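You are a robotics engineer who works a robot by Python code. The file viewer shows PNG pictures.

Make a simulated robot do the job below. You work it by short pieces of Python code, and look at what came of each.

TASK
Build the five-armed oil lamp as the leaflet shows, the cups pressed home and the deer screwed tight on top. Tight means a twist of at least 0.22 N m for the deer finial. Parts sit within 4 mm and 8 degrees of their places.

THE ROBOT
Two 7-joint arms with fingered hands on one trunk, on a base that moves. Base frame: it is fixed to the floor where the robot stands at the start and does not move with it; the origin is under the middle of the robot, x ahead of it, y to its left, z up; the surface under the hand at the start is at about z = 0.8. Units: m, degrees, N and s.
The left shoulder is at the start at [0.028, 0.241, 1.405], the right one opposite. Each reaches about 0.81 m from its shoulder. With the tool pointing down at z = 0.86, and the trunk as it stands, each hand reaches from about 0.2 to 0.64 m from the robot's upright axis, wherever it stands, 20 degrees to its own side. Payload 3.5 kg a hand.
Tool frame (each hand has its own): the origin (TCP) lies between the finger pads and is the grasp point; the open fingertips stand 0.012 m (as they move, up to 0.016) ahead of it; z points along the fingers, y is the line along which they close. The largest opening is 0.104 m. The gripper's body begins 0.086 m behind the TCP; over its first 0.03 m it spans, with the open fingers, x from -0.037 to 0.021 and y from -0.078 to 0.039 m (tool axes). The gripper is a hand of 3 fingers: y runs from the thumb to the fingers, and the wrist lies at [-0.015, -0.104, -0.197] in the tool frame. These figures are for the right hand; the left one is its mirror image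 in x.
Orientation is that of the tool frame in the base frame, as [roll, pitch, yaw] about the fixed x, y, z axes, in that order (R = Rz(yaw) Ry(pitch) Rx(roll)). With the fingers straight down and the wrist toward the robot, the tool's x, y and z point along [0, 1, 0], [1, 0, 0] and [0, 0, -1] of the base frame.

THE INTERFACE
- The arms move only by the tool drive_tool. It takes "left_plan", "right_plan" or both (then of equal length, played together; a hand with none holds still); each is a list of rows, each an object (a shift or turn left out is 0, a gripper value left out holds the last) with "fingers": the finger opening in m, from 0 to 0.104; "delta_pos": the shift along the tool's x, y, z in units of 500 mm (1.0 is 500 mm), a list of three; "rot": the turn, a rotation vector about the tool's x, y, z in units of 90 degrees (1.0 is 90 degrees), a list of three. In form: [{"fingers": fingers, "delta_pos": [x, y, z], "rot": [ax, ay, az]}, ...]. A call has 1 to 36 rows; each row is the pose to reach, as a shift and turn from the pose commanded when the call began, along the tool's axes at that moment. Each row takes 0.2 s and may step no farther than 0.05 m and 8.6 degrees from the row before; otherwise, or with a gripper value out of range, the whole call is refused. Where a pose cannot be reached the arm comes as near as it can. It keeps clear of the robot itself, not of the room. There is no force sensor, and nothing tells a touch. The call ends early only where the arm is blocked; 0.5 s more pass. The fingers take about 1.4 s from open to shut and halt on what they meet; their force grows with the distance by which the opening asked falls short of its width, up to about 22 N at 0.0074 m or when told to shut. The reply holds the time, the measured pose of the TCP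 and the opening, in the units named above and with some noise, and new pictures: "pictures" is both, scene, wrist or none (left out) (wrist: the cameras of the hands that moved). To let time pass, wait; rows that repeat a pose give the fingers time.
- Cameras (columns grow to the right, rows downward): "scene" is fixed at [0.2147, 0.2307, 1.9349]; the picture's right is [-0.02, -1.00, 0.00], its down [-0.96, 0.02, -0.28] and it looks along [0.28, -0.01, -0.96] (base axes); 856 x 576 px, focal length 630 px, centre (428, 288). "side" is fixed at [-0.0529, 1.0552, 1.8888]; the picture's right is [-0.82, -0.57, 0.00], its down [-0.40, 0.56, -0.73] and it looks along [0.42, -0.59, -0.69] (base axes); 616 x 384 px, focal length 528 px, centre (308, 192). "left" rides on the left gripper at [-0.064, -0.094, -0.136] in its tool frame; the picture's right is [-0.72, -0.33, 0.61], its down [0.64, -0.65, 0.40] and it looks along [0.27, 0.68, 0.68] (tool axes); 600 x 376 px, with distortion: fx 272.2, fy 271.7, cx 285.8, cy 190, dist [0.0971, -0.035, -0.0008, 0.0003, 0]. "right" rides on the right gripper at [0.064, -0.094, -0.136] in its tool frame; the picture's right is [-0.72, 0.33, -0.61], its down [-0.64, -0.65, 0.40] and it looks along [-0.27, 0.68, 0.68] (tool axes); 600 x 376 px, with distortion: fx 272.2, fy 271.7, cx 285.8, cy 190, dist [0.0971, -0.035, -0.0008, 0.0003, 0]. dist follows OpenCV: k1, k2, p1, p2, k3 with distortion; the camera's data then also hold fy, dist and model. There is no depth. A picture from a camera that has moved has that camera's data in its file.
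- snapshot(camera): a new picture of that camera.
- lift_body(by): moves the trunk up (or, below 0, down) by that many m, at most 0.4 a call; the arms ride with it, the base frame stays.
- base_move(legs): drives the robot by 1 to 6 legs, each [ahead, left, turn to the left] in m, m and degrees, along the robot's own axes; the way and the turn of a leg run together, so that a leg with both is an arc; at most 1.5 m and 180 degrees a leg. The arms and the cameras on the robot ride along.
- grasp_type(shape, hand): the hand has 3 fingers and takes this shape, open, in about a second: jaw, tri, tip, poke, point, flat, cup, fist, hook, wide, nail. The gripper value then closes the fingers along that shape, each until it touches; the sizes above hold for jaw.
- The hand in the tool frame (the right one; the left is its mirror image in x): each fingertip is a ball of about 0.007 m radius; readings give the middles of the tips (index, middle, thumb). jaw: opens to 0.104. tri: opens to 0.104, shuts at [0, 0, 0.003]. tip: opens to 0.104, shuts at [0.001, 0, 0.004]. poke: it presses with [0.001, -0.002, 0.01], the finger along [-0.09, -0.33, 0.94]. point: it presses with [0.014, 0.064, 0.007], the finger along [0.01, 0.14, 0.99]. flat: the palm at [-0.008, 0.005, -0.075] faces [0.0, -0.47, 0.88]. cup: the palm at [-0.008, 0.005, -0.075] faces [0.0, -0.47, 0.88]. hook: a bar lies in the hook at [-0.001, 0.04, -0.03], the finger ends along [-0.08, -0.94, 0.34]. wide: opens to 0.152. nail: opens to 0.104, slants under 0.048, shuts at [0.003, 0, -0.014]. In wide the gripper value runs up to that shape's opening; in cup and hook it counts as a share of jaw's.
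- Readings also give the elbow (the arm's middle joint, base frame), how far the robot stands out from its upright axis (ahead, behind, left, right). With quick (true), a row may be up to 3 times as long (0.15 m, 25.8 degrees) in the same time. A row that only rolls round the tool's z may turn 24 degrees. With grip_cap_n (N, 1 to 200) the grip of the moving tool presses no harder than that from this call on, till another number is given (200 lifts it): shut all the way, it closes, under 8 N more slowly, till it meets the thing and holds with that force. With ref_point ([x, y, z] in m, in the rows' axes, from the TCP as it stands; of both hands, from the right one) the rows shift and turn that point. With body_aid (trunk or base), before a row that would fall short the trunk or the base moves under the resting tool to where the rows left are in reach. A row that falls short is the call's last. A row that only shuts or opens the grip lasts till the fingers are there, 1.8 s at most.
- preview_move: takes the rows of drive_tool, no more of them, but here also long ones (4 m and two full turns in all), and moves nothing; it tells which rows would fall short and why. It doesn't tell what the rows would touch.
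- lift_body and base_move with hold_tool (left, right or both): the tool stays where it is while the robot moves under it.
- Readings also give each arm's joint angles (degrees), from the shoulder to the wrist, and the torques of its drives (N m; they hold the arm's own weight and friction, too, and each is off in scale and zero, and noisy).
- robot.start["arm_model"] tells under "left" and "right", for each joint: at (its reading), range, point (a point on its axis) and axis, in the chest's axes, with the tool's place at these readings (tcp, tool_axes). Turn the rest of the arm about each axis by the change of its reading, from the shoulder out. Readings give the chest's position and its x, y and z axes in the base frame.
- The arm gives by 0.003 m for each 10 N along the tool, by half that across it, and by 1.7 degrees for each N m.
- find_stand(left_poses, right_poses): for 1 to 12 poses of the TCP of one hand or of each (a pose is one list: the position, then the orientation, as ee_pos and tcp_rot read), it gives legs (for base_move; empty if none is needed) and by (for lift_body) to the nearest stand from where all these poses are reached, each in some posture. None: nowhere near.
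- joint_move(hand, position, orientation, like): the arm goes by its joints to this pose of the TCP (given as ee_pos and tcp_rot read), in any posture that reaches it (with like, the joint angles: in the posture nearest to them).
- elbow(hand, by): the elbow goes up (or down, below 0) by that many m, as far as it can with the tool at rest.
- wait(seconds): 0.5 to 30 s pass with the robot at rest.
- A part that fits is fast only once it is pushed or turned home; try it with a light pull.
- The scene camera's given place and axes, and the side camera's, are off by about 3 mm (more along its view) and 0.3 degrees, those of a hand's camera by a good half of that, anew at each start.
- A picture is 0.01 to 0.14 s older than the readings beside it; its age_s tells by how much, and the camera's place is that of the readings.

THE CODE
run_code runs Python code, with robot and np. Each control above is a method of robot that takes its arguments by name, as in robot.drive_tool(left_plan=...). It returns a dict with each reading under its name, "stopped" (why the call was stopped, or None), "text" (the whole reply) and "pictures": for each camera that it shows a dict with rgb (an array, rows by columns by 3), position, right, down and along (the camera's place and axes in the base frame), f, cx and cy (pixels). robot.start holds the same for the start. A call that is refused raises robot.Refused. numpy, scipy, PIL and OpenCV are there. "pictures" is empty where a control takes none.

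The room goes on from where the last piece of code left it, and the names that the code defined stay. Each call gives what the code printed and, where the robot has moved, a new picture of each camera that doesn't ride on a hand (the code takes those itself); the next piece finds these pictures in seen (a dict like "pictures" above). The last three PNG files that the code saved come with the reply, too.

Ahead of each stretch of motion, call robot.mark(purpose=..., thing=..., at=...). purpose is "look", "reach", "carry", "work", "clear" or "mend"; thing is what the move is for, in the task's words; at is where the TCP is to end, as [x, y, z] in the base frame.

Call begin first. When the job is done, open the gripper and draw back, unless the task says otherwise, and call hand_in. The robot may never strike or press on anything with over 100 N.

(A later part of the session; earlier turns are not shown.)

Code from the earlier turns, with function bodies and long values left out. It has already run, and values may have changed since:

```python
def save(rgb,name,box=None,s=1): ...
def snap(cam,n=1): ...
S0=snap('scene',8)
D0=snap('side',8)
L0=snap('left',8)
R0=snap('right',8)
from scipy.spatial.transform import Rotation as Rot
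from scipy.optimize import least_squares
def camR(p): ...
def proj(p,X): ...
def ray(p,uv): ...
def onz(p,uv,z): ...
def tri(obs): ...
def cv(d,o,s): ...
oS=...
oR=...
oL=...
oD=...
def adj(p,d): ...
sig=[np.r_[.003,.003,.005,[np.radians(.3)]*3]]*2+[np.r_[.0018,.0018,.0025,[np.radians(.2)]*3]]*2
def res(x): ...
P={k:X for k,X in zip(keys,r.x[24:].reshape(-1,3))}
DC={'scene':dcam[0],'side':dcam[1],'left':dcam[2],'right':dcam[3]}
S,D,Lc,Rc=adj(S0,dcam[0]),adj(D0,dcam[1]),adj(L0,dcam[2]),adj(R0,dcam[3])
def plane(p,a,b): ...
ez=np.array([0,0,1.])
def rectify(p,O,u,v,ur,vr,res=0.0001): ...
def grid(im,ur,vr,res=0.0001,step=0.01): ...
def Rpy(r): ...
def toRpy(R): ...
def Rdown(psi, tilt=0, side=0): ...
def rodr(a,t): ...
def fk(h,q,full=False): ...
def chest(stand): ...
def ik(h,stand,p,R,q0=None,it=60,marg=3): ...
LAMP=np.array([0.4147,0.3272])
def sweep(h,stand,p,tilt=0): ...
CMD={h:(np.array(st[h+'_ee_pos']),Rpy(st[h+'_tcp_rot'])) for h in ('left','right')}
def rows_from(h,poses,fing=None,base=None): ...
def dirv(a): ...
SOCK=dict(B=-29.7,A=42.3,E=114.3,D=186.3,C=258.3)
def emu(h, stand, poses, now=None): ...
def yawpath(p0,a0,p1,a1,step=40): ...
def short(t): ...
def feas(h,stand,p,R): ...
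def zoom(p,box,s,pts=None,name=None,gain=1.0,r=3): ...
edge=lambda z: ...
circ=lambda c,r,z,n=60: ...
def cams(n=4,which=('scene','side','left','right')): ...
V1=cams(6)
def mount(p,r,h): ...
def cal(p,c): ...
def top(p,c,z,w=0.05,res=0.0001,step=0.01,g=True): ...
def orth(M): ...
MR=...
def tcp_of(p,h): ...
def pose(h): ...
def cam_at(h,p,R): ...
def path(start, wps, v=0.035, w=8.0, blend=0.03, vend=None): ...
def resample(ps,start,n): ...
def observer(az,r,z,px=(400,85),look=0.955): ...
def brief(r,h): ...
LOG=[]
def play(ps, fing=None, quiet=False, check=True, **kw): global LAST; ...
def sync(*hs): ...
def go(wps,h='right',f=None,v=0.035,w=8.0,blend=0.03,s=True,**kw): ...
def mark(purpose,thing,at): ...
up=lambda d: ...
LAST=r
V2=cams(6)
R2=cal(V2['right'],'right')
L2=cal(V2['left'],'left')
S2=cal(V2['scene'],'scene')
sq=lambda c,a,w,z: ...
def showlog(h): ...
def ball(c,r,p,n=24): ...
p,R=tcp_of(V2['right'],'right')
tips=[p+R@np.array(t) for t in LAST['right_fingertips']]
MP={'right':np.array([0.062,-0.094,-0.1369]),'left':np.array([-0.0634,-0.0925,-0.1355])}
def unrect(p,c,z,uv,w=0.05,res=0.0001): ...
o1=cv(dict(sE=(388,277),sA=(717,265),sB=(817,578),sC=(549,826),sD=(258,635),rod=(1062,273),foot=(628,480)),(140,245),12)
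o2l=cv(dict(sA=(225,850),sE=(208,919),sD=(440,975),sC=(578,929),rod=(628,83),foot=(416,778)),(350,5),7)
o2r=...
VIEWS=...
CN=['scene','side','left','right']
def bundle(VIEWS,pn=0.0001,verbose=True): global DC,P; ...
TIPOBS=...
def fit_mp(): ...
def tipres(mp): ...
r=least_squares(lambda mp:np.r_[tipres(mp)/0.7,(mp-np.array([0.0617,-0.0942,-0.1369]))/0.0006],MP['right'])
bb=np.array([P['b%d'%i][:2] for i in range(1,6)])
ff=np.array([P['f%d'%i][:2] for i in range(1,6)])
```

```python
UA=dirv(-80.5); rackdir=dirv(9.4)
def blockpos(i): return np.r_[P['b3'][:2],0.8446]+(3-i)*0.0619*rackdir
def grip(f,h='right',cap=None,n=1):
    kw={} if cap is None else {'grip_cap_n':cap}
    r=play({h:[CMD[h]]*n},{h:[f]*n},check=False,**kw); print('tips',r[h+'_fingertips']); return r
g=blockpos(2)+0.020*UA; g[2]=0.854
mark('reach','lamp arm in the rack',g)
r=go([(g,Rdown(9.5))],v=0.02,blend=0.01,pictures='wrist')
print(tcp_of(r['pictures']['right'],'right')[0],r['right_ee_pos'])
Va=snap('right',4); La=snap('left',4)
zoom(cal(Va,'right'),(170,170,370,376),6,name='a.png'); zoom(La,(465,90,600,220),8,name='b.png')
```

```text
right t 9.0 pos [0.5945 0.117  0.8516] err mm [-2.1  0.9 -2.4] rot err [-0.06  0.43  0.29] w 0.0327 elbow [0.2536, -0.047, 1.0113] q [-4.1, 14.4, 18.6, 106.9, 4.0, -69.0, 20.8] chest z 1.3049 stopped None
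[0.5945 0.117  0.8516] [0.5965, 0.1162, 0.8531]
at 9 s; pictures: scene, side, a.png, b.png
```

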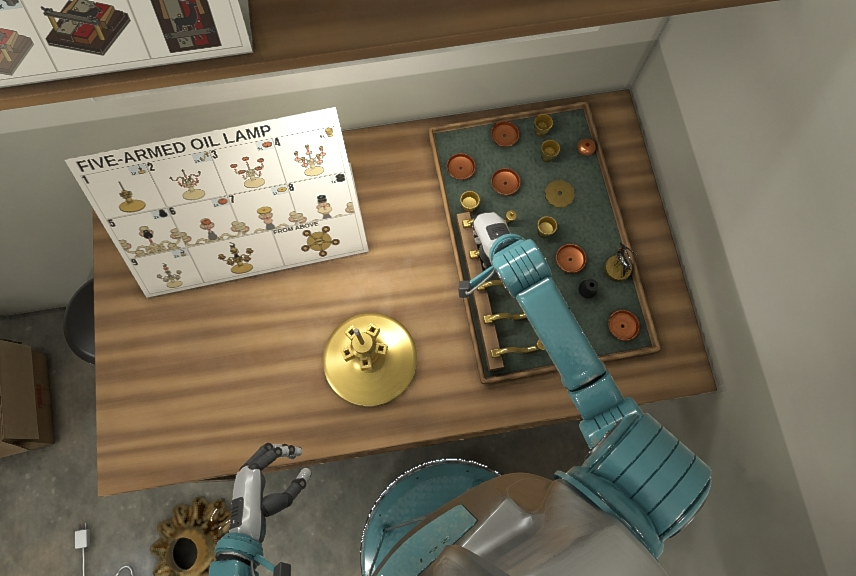

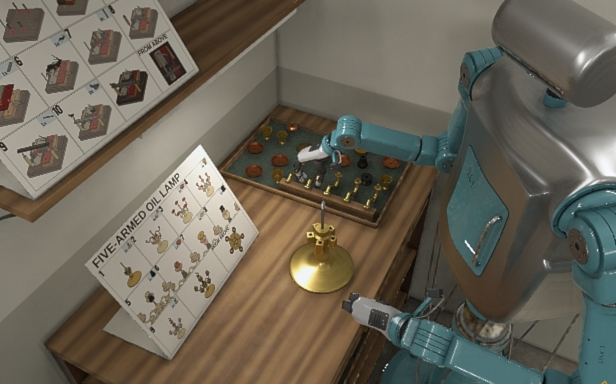

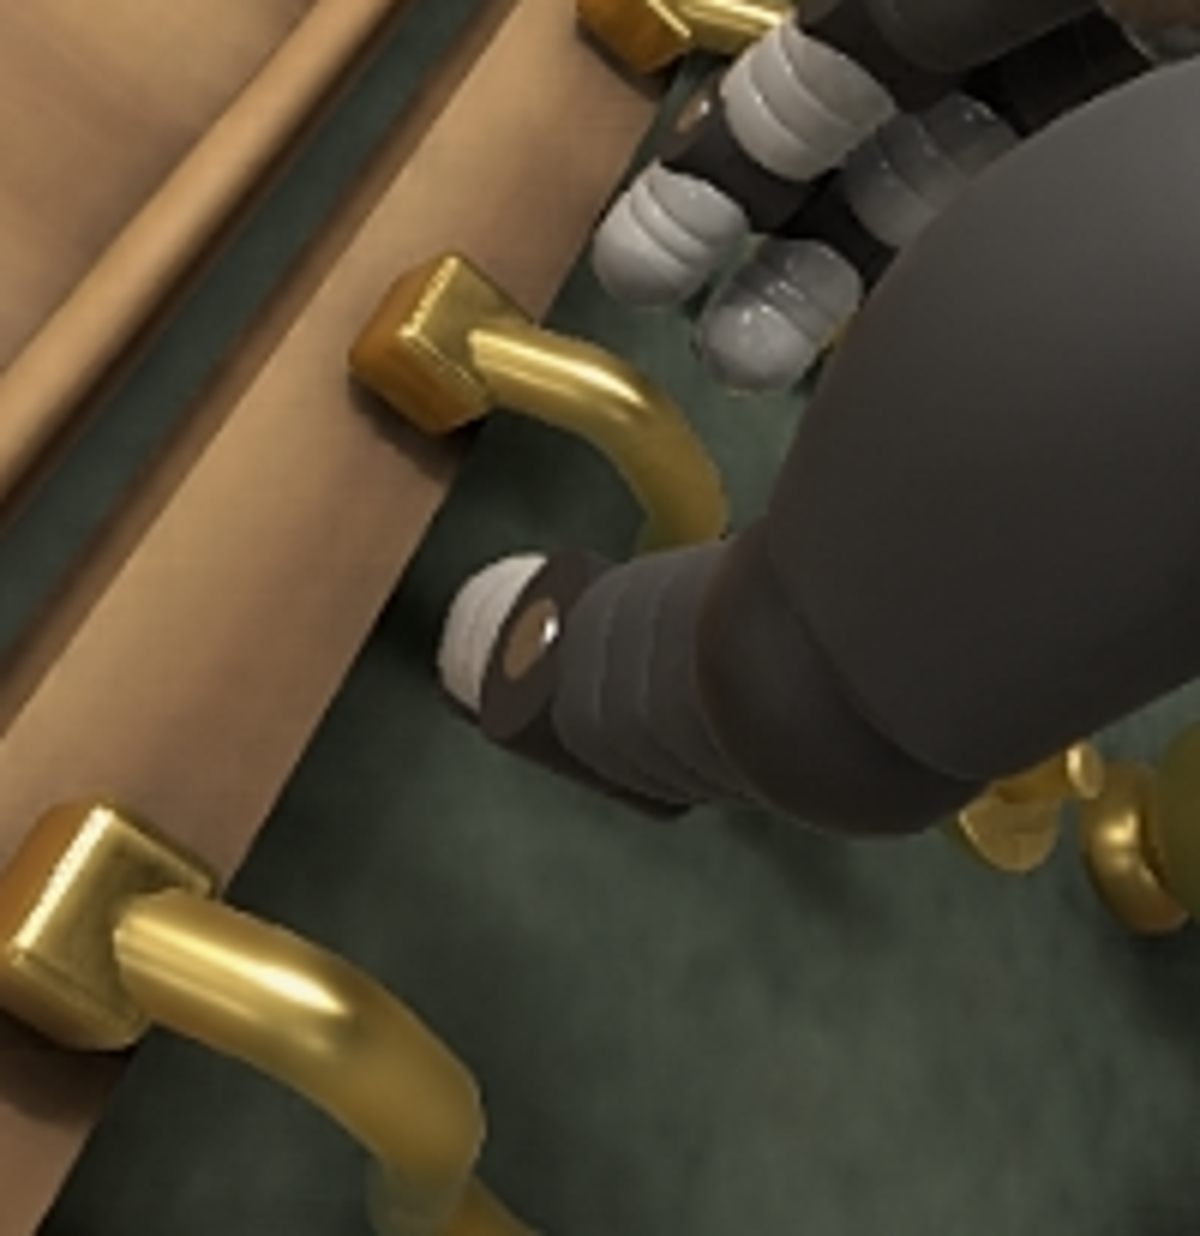

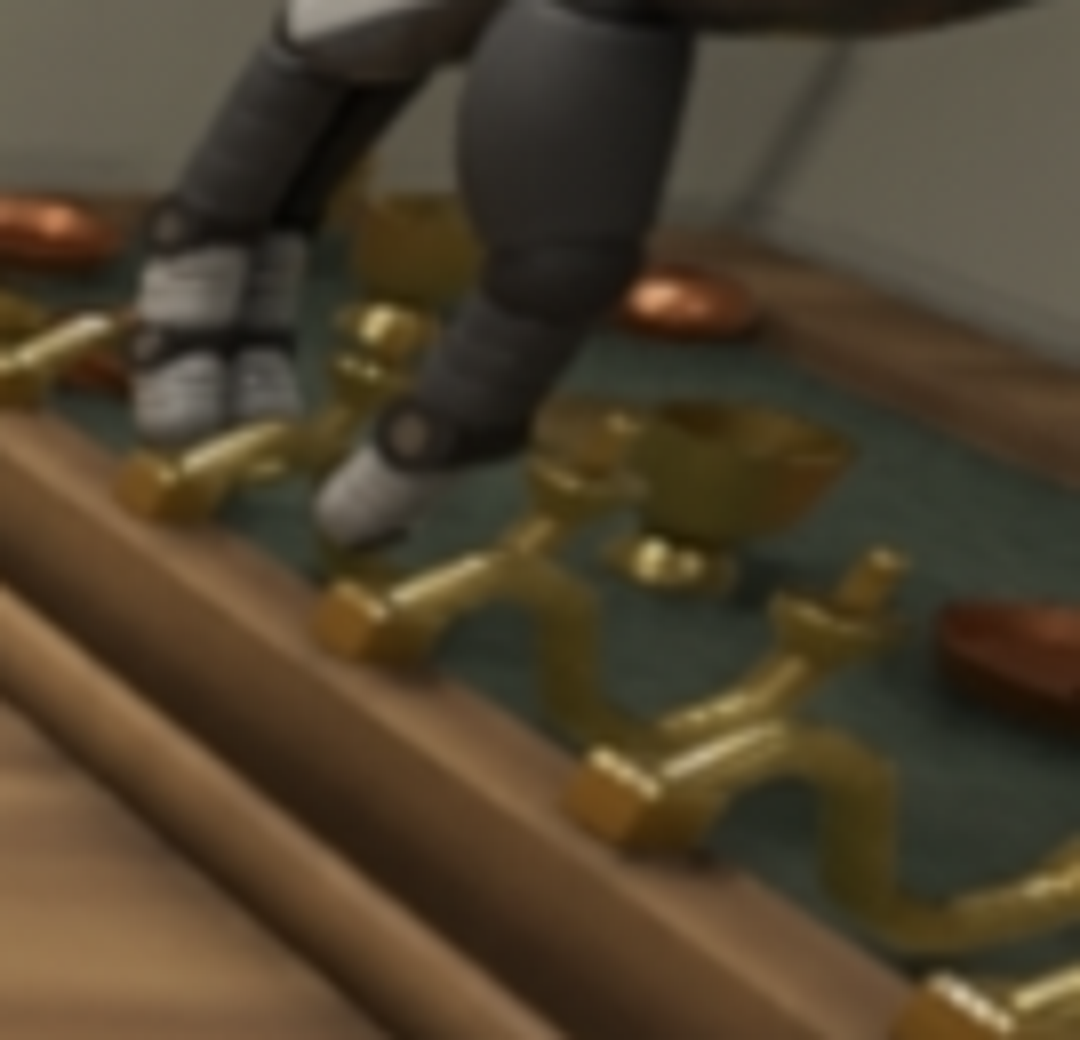

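```python
VA=np.cross(ez,UA); Ra=cal(Va,'right'); R2=cal(V2['right'],'right')
ur,vr=(-.012,.048),(-.02,.02)
save(np.vstack([np.hstack([grid(rectify(p,blockpos(i),UA,VA,ur,vr),ur,vr) for i in (2,3)]) for p in (R2,Ra)]),'a.png')
ur,vr=(-.012,.058),(-.02,.02)
save(np.vstack([np.hstack([grid(rectify(p,blockpos(i),UA,ez,ur,vr),ur,vr) for i in (2,3)]) for p in (Ra,cal(La,'left'))]),'b.png')
p,R=pose('right')
for t in LAST['right_fingertips']:
    x=p+R@np.array(t)-blockpos(2); print(np.array([x@UA,x@VA,x[2]])*1000)
pf,Rf=fk('right',LAST['right_joint angles']); C=np.array(LAST['chest axes']).T; print(C@pf+LAST['chest position'])
```

```text
[13.426  21.9737  2.6652]
[29.7284 21.5608  3.1649]
[ 18.5745 -26.5917   4.0311]
[0.5958 0.115  0.8532]
at 9 s; pictures: a.png, b.png
```

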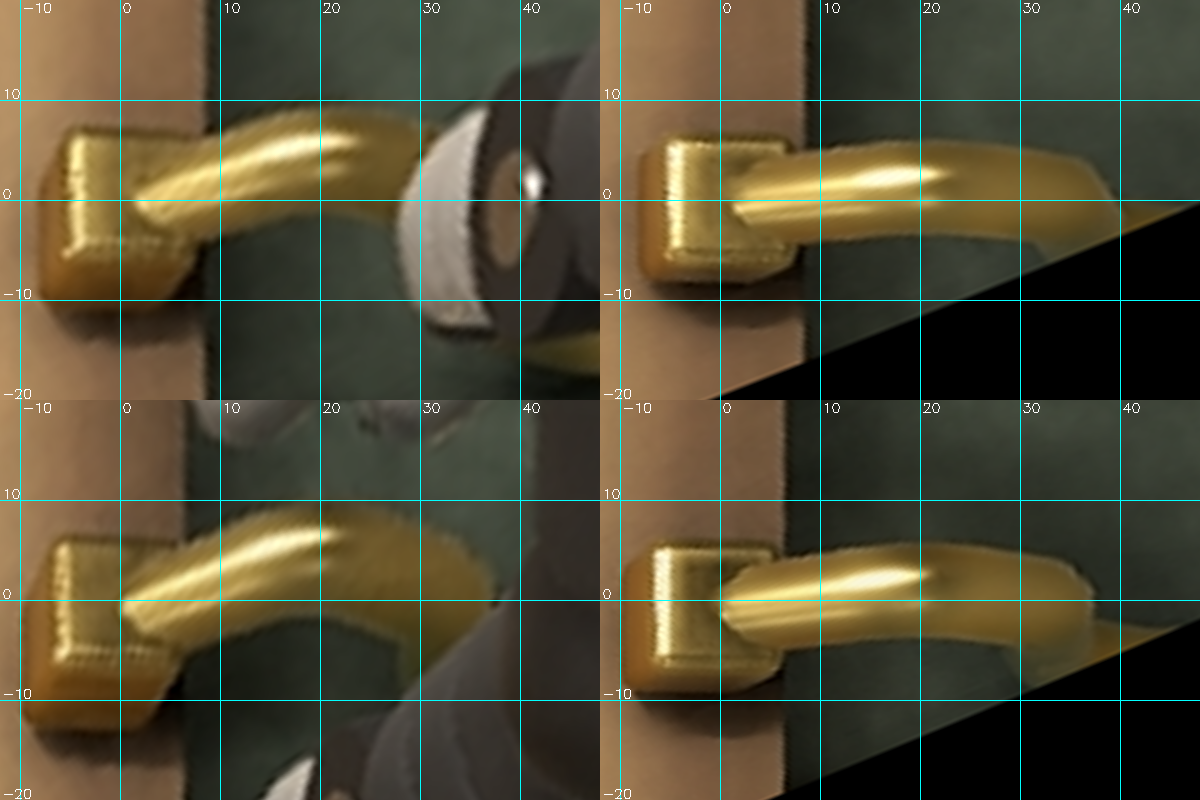

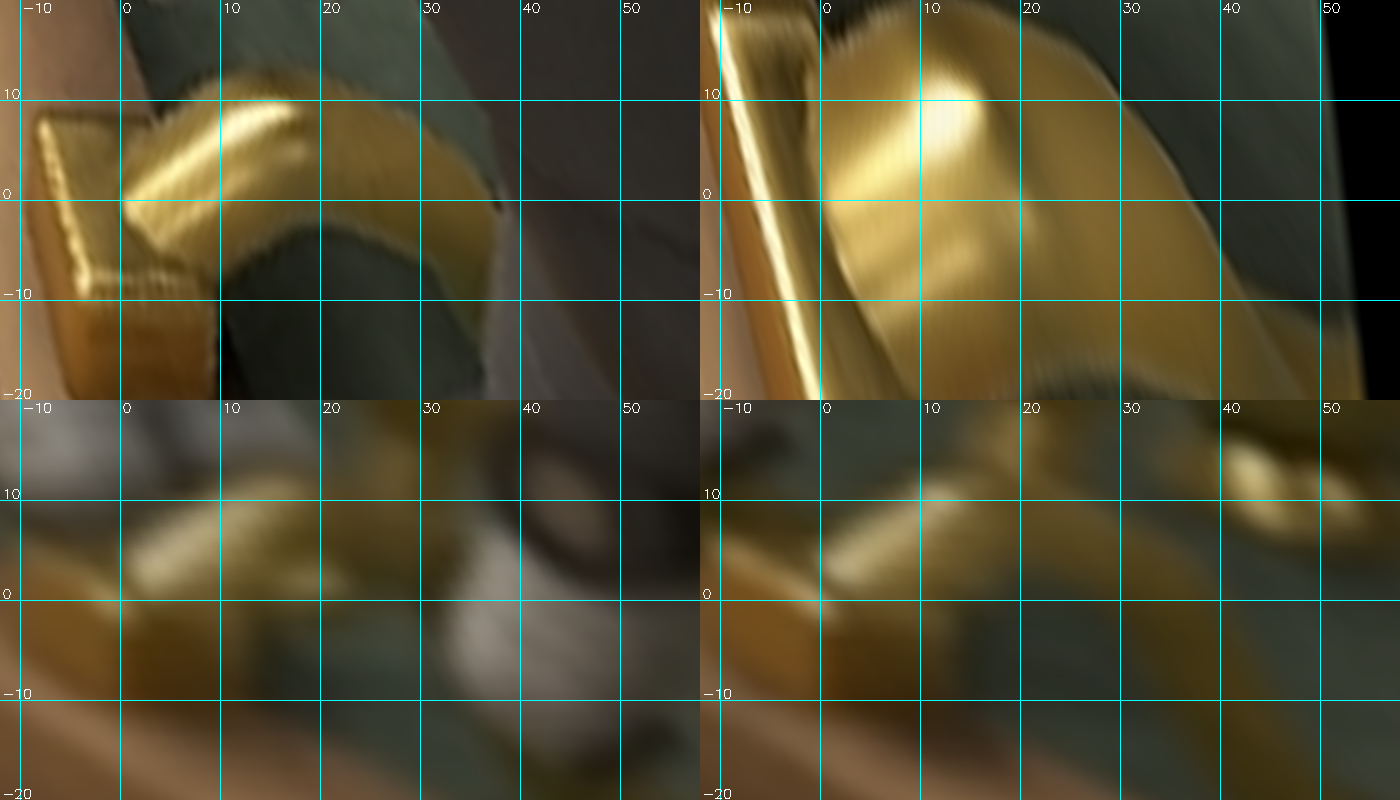

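```python
mark('reach','lamp arm in the rack',CMD['right'][0]+0.0022*VA)
t=(CMD['right'][0]+0.0022*VA+up(0.0005),CMD['right'][1])
r=play({'right':[t,t]},{'right':[0.022,0.0]},check=False); print(r['right_fingertips'],r['right_ee_pos'],r['right_joint torques'])
Vb=snap('right',4); Lb=snap('left',4)
zoom(Vb,(170,170,370,376),6,name='a.png'); zoom(Lb,(465,90,600,220),8,name='b.png')
```

```text
right t 10.7 pos [0.597  0.1161 0.8537] err mm [-1.8 -0.3 -0.8] rot err [-0.03  0.35  0.22] w 0.0011 elbow [0.2536, -0.0469, 1.015] q [-3.8, 14.6, 18.6, 106.5, 4.1, -69.0, 20.7] chest z 1.3049 stopped None
[[0.0066, 0.0065, 0.0056], [-0.0107, 0.0076, 0.0039], [0.001, -0.0112, 0.0026]] [0.5984, 0.1164, 0.8546] [3.91, 4.65, 1.52, 5.47, 0.07, 0.57, 0.19]
at 11 s; pictures: scene, side, a.png, b.png
```

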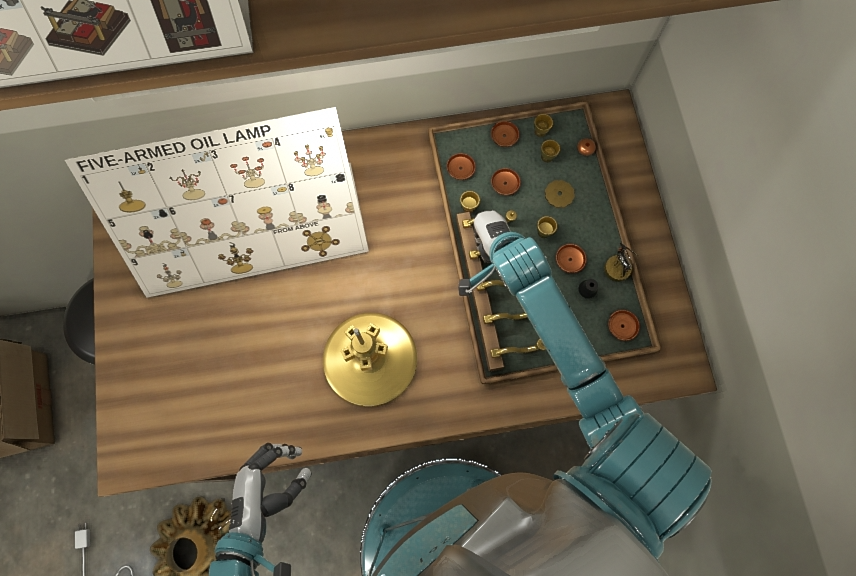

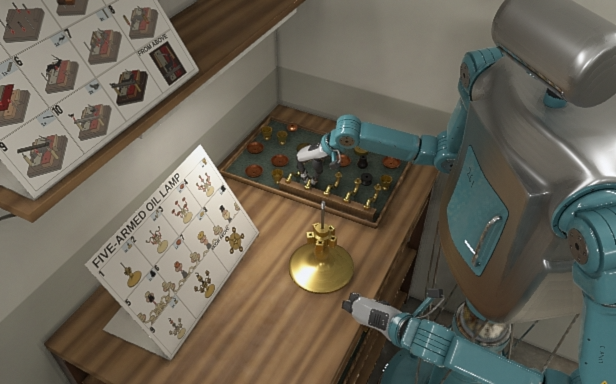

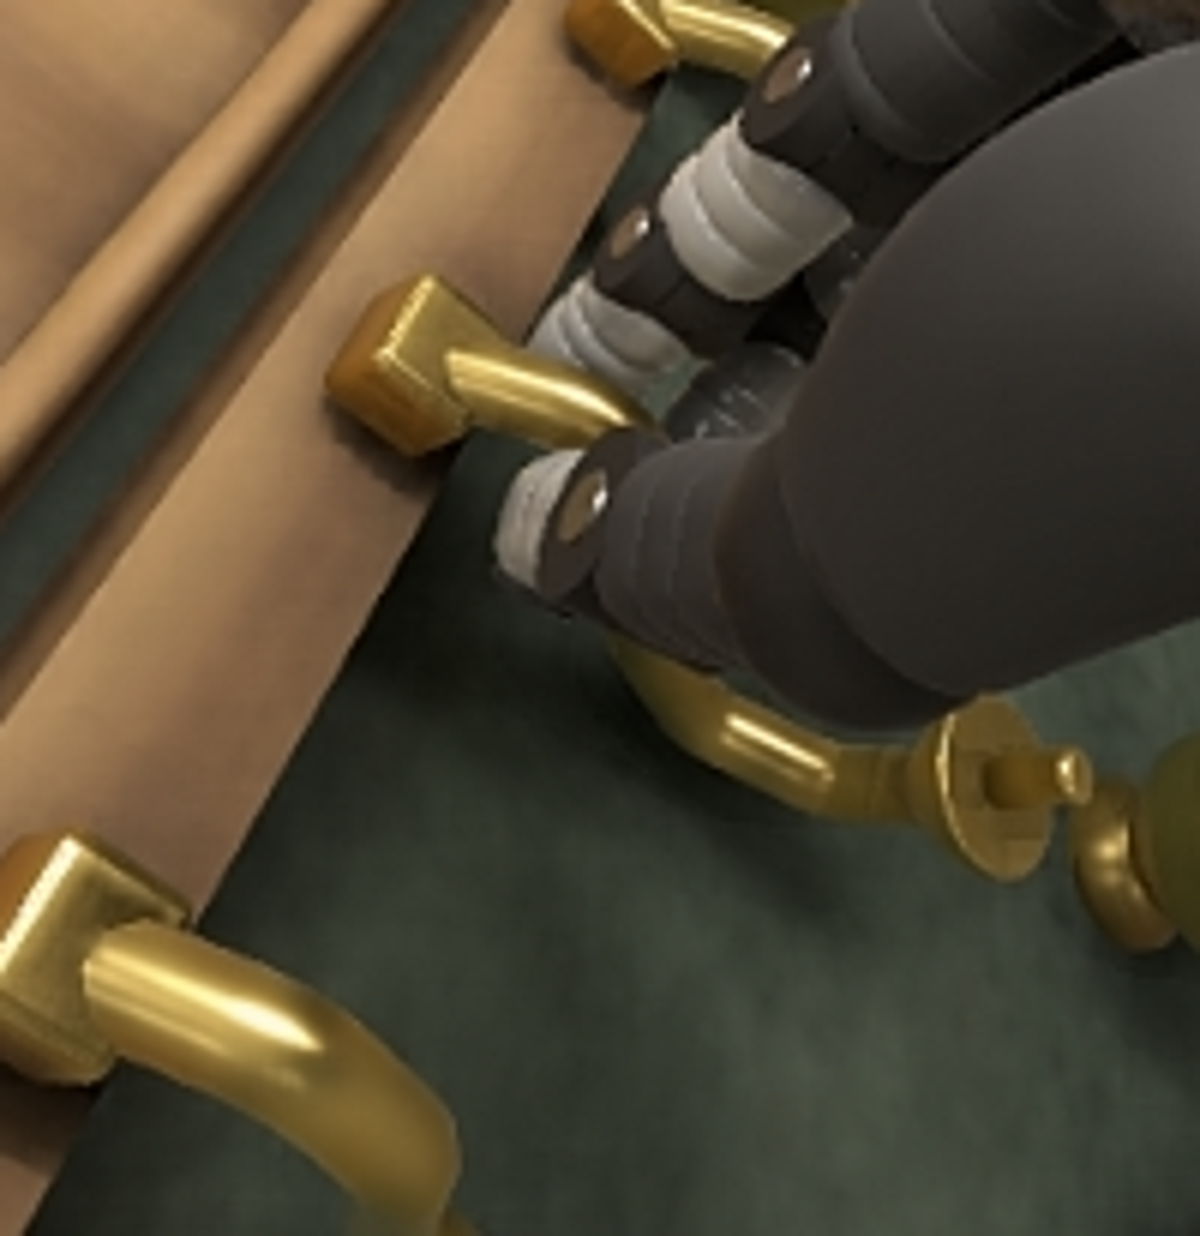

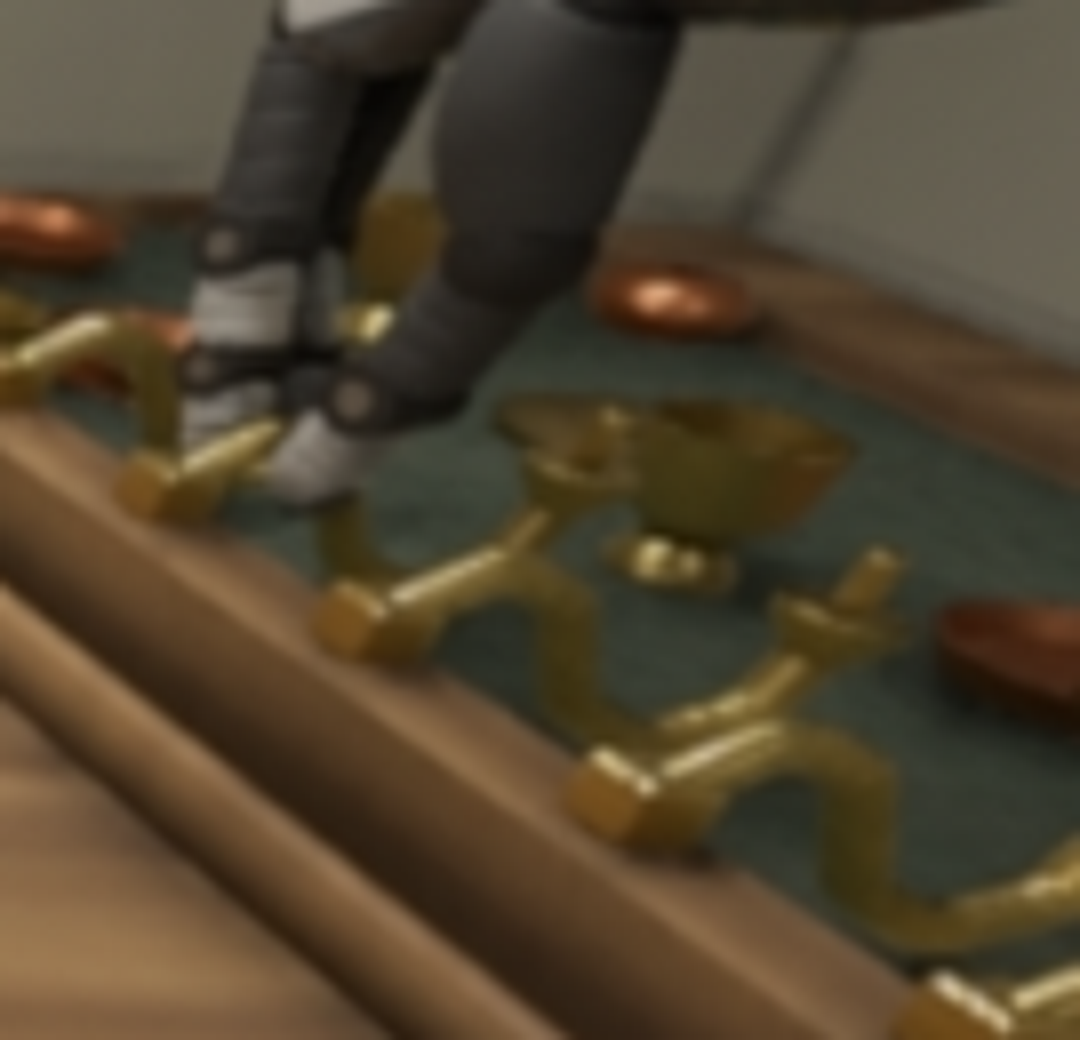

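```python
p0,R0_=CMD['right']
mark('carry','lamp arm',p0+up(0.05))
r=play({'right':[(p0+up(z),R0_) for z in (0.004,0.011,0.02,0.031,0.042,0.05)]}); print(r['right_fingertips'],r['right_ee_pos'],r['right_joint torques'])
Vc=snap('right',4); Lc2=snap('left',4)
zoom(Vc,(170,170,370,376),6,name='a.png'); zoom(Lc2,(465,70,600,200),8,name='b.png')
```

```text
right t 12.5 pos [0.5996 0.1166 0.902 ] err mm [ 0.8  0.2 -2.5] rot err [0.03 0.31 0.29] w 0.0003 elbow [0.268, -0.0466, 1.0188] q [-2.0, 16.5, 19.8, 114.2, 6.0, -79.0, 20.4] chest z 1.3049 stopped None
[[0.0072, 0.0034, 0.0044], [-0.0103, 0.0006, 0.0001], [-0.0008, -0.0035, 0.0]] [0.5983, 0.117, 0.9048] [5.07, 6.25, 2.12, 5.59, 0.08, 0.66, 0.14]
at 12 s; pictures: scene, side, a.png, b.png
```

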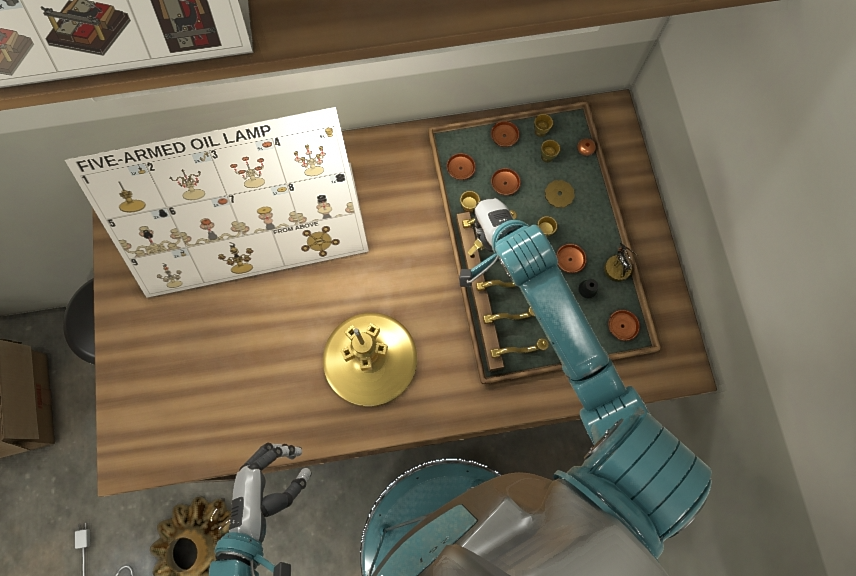

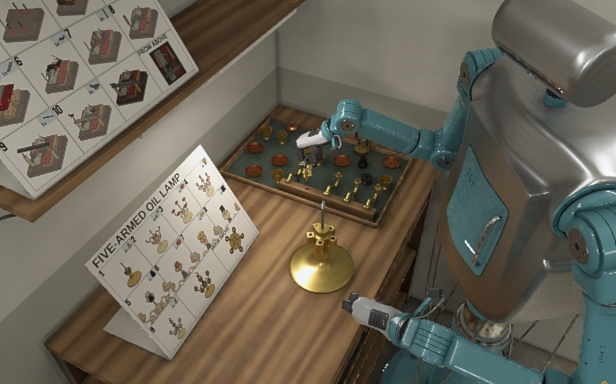

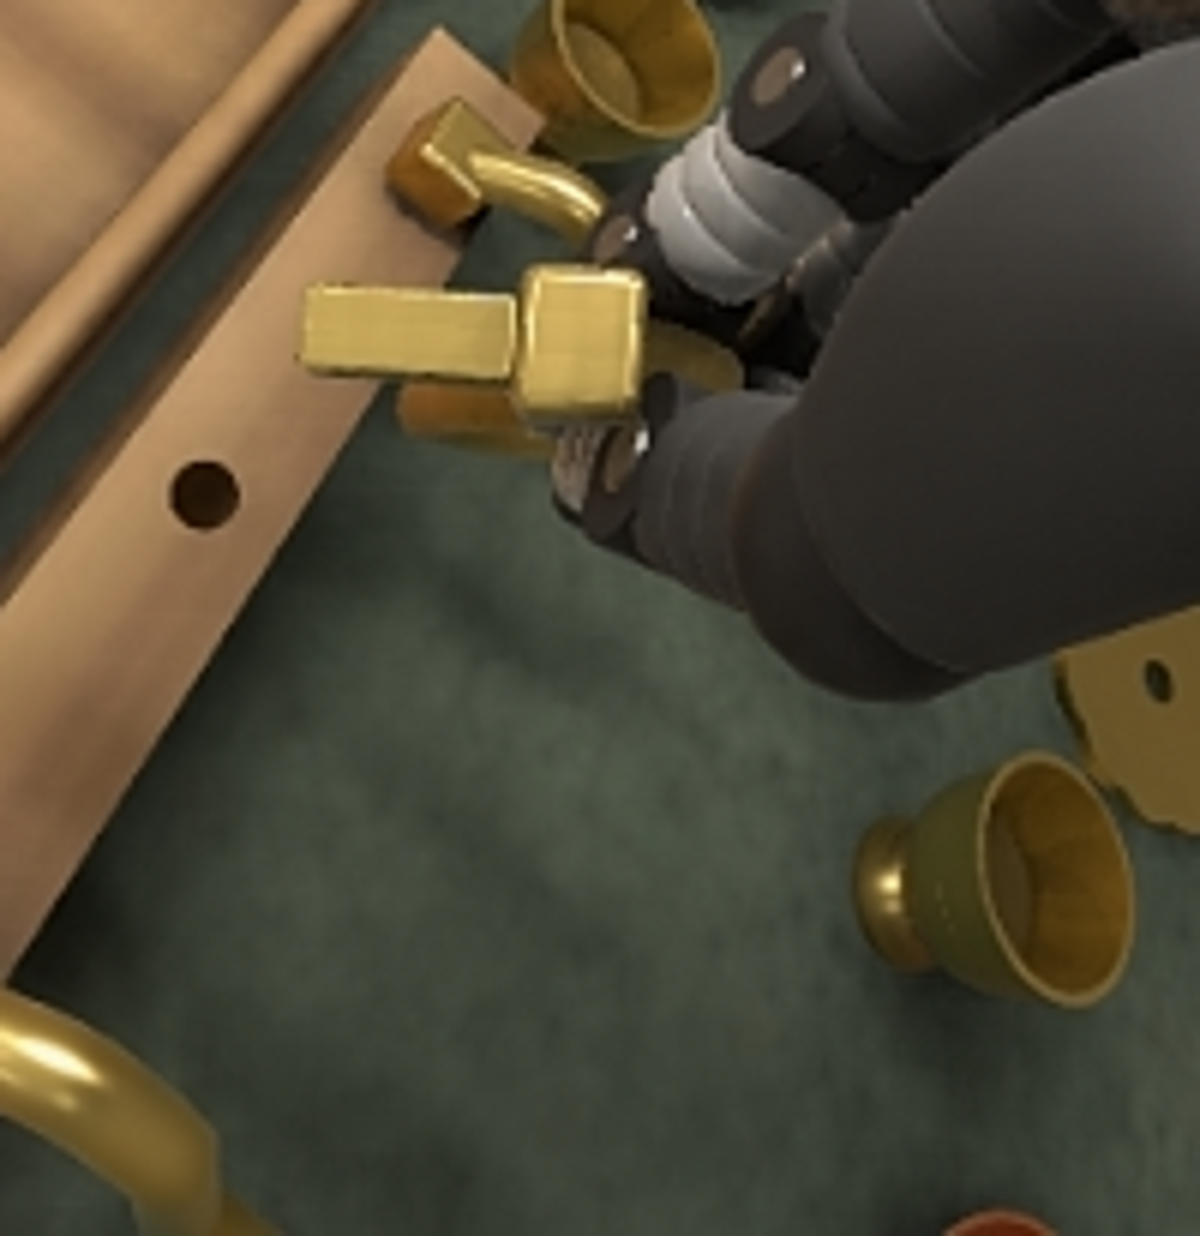

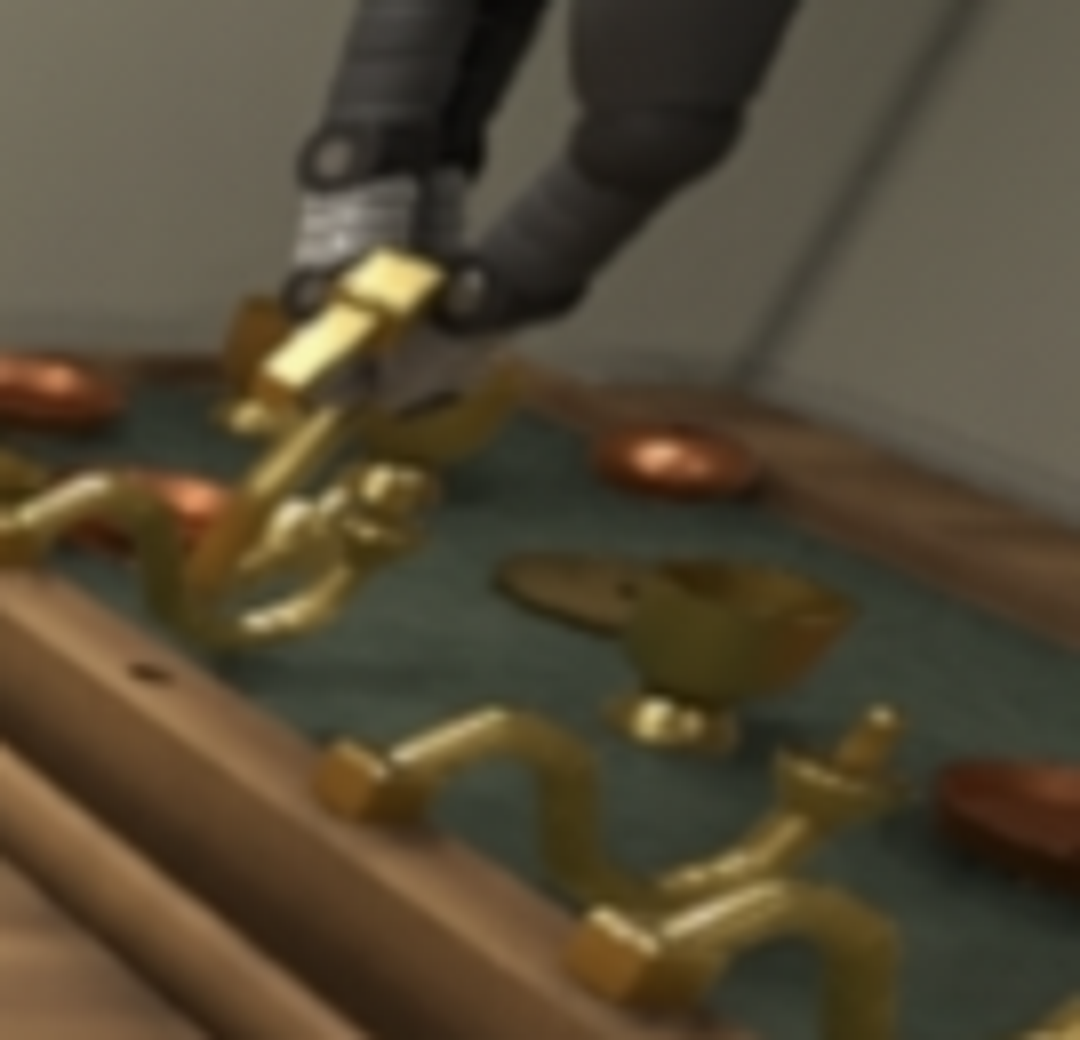

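```python
Sc=snap('scene',6); Dc=snap('side',6)
zoom(Sc,(440,170,570,310),8,name='a.png'); zoom(Dc,(270,120,360,205),12,name='b.png'); zoom(Vc,(200,185,330,275),10,name='c.png',gain=1.5)
```

```text
at 12 s; pictures: a.png, b.png, c.png
```

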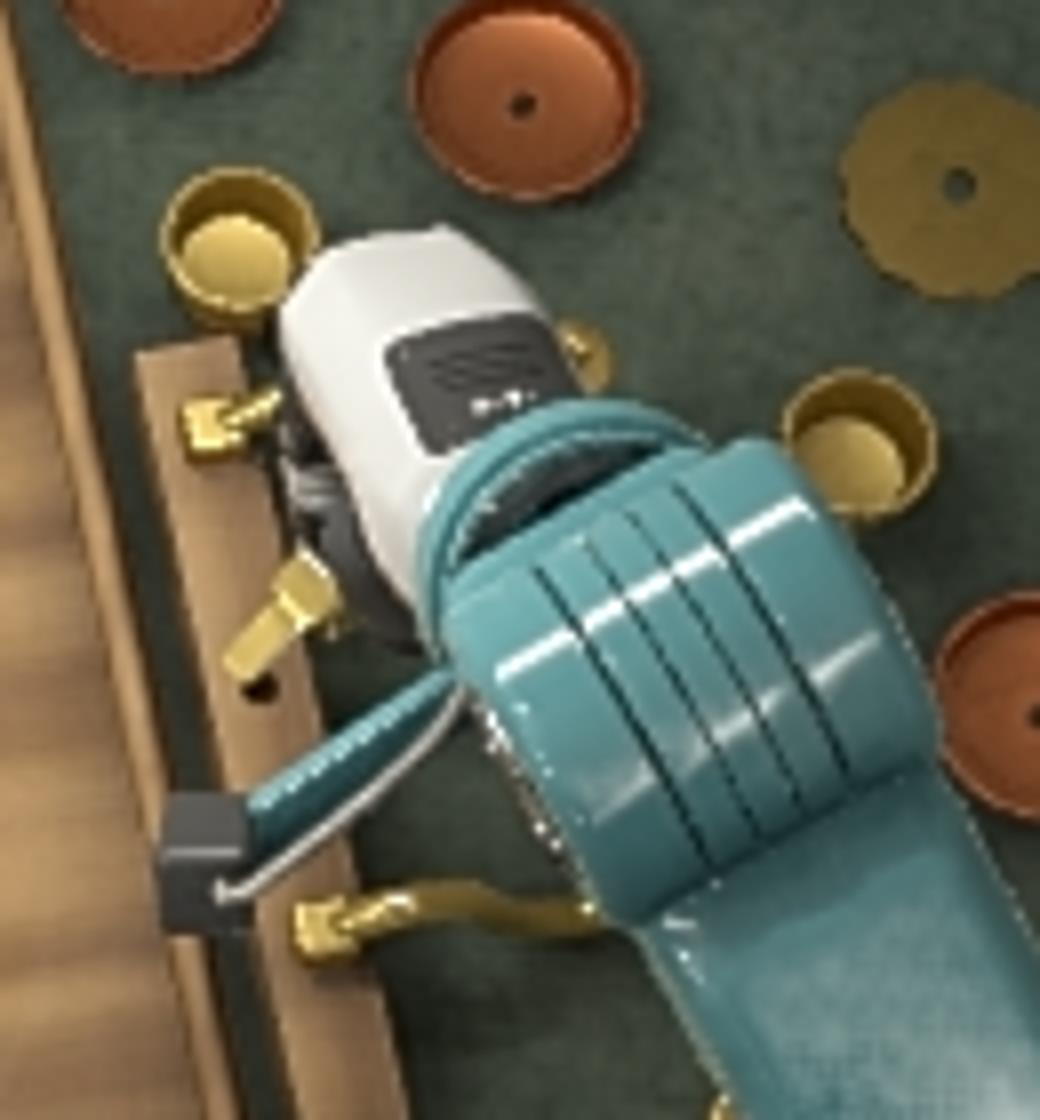

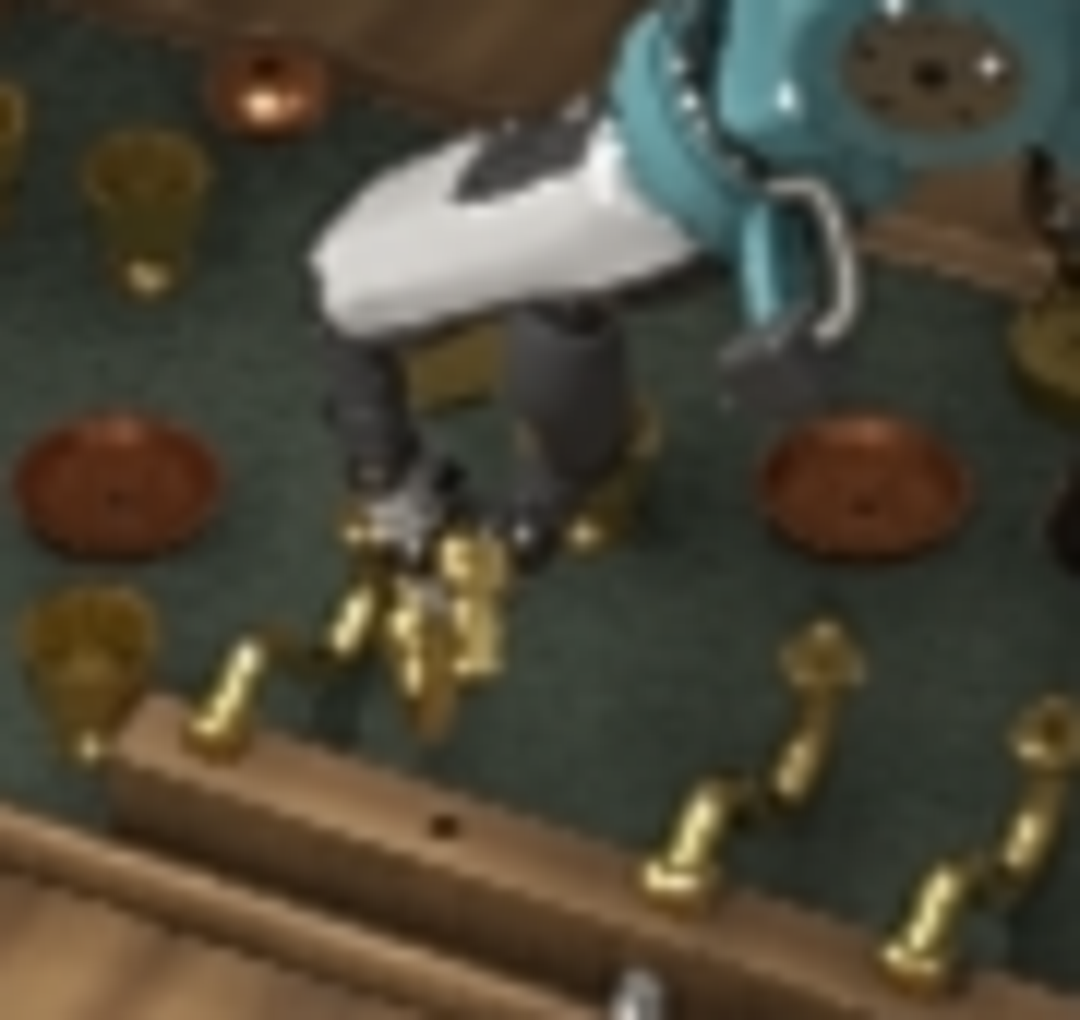

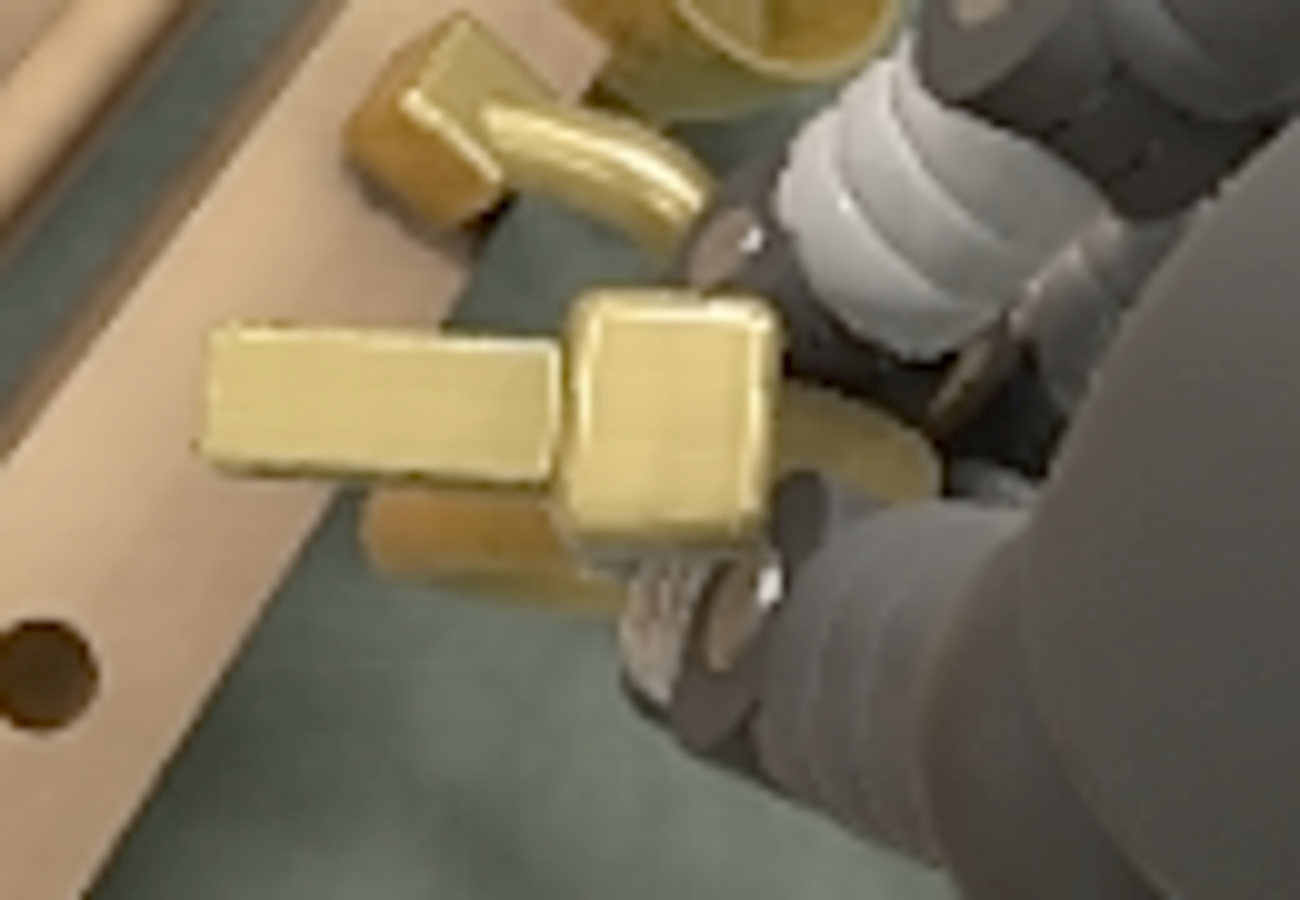

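```python
Lbc=cal(Lb,'left'); Lac=cal(La,'left'); Rb=cal(Vb,'right')
ur,vr=(-.015,.105),(-.04,.025)
save(np.vstack([grid(rectify(Lbc,blockpos(4),UA,ez,ur,vr),ur,vr),grid(rectify(Rb,blockpos(2),UA,ez,ur,vr),ur,vr)]),'a.png')
ur,vr=(-.012,.058),(-.02,.025)
save(np.vstack([np.hstack([grid(rectify(Lbc,blockpos(2)+v*VA,UA,ez,ur,vr),ur,vr) for v in (-0.009,0.009)]),np.hstack([grid(rectify(p,blockpos(2),UA,ez,ur,vr),ur,vr) for p in (cal(V2['left'],'left'),Lbc)])]),'b.png')
print(Lb['position'],La['position'],V2['left']['position'],Lc2['position'])
print(Lb['along'],La['along'],V2['left']['along'],Lc2['along'])
```

```text
[0.1044 0.4231 1.0395] [0.1047 0.4221 1.0397] [0.1045 0.4218 1.0402] [0.1044 0.4232 1.0395]
[ 0.8317  0.1007 -0.546 ] [ 0.832   0.0993 -0.5459] [ 0.8321  0.0995 -0.5456] [ 0.8317  0.1007 -0.546 ]
at 12 s; pictures: a.png, b.png
```

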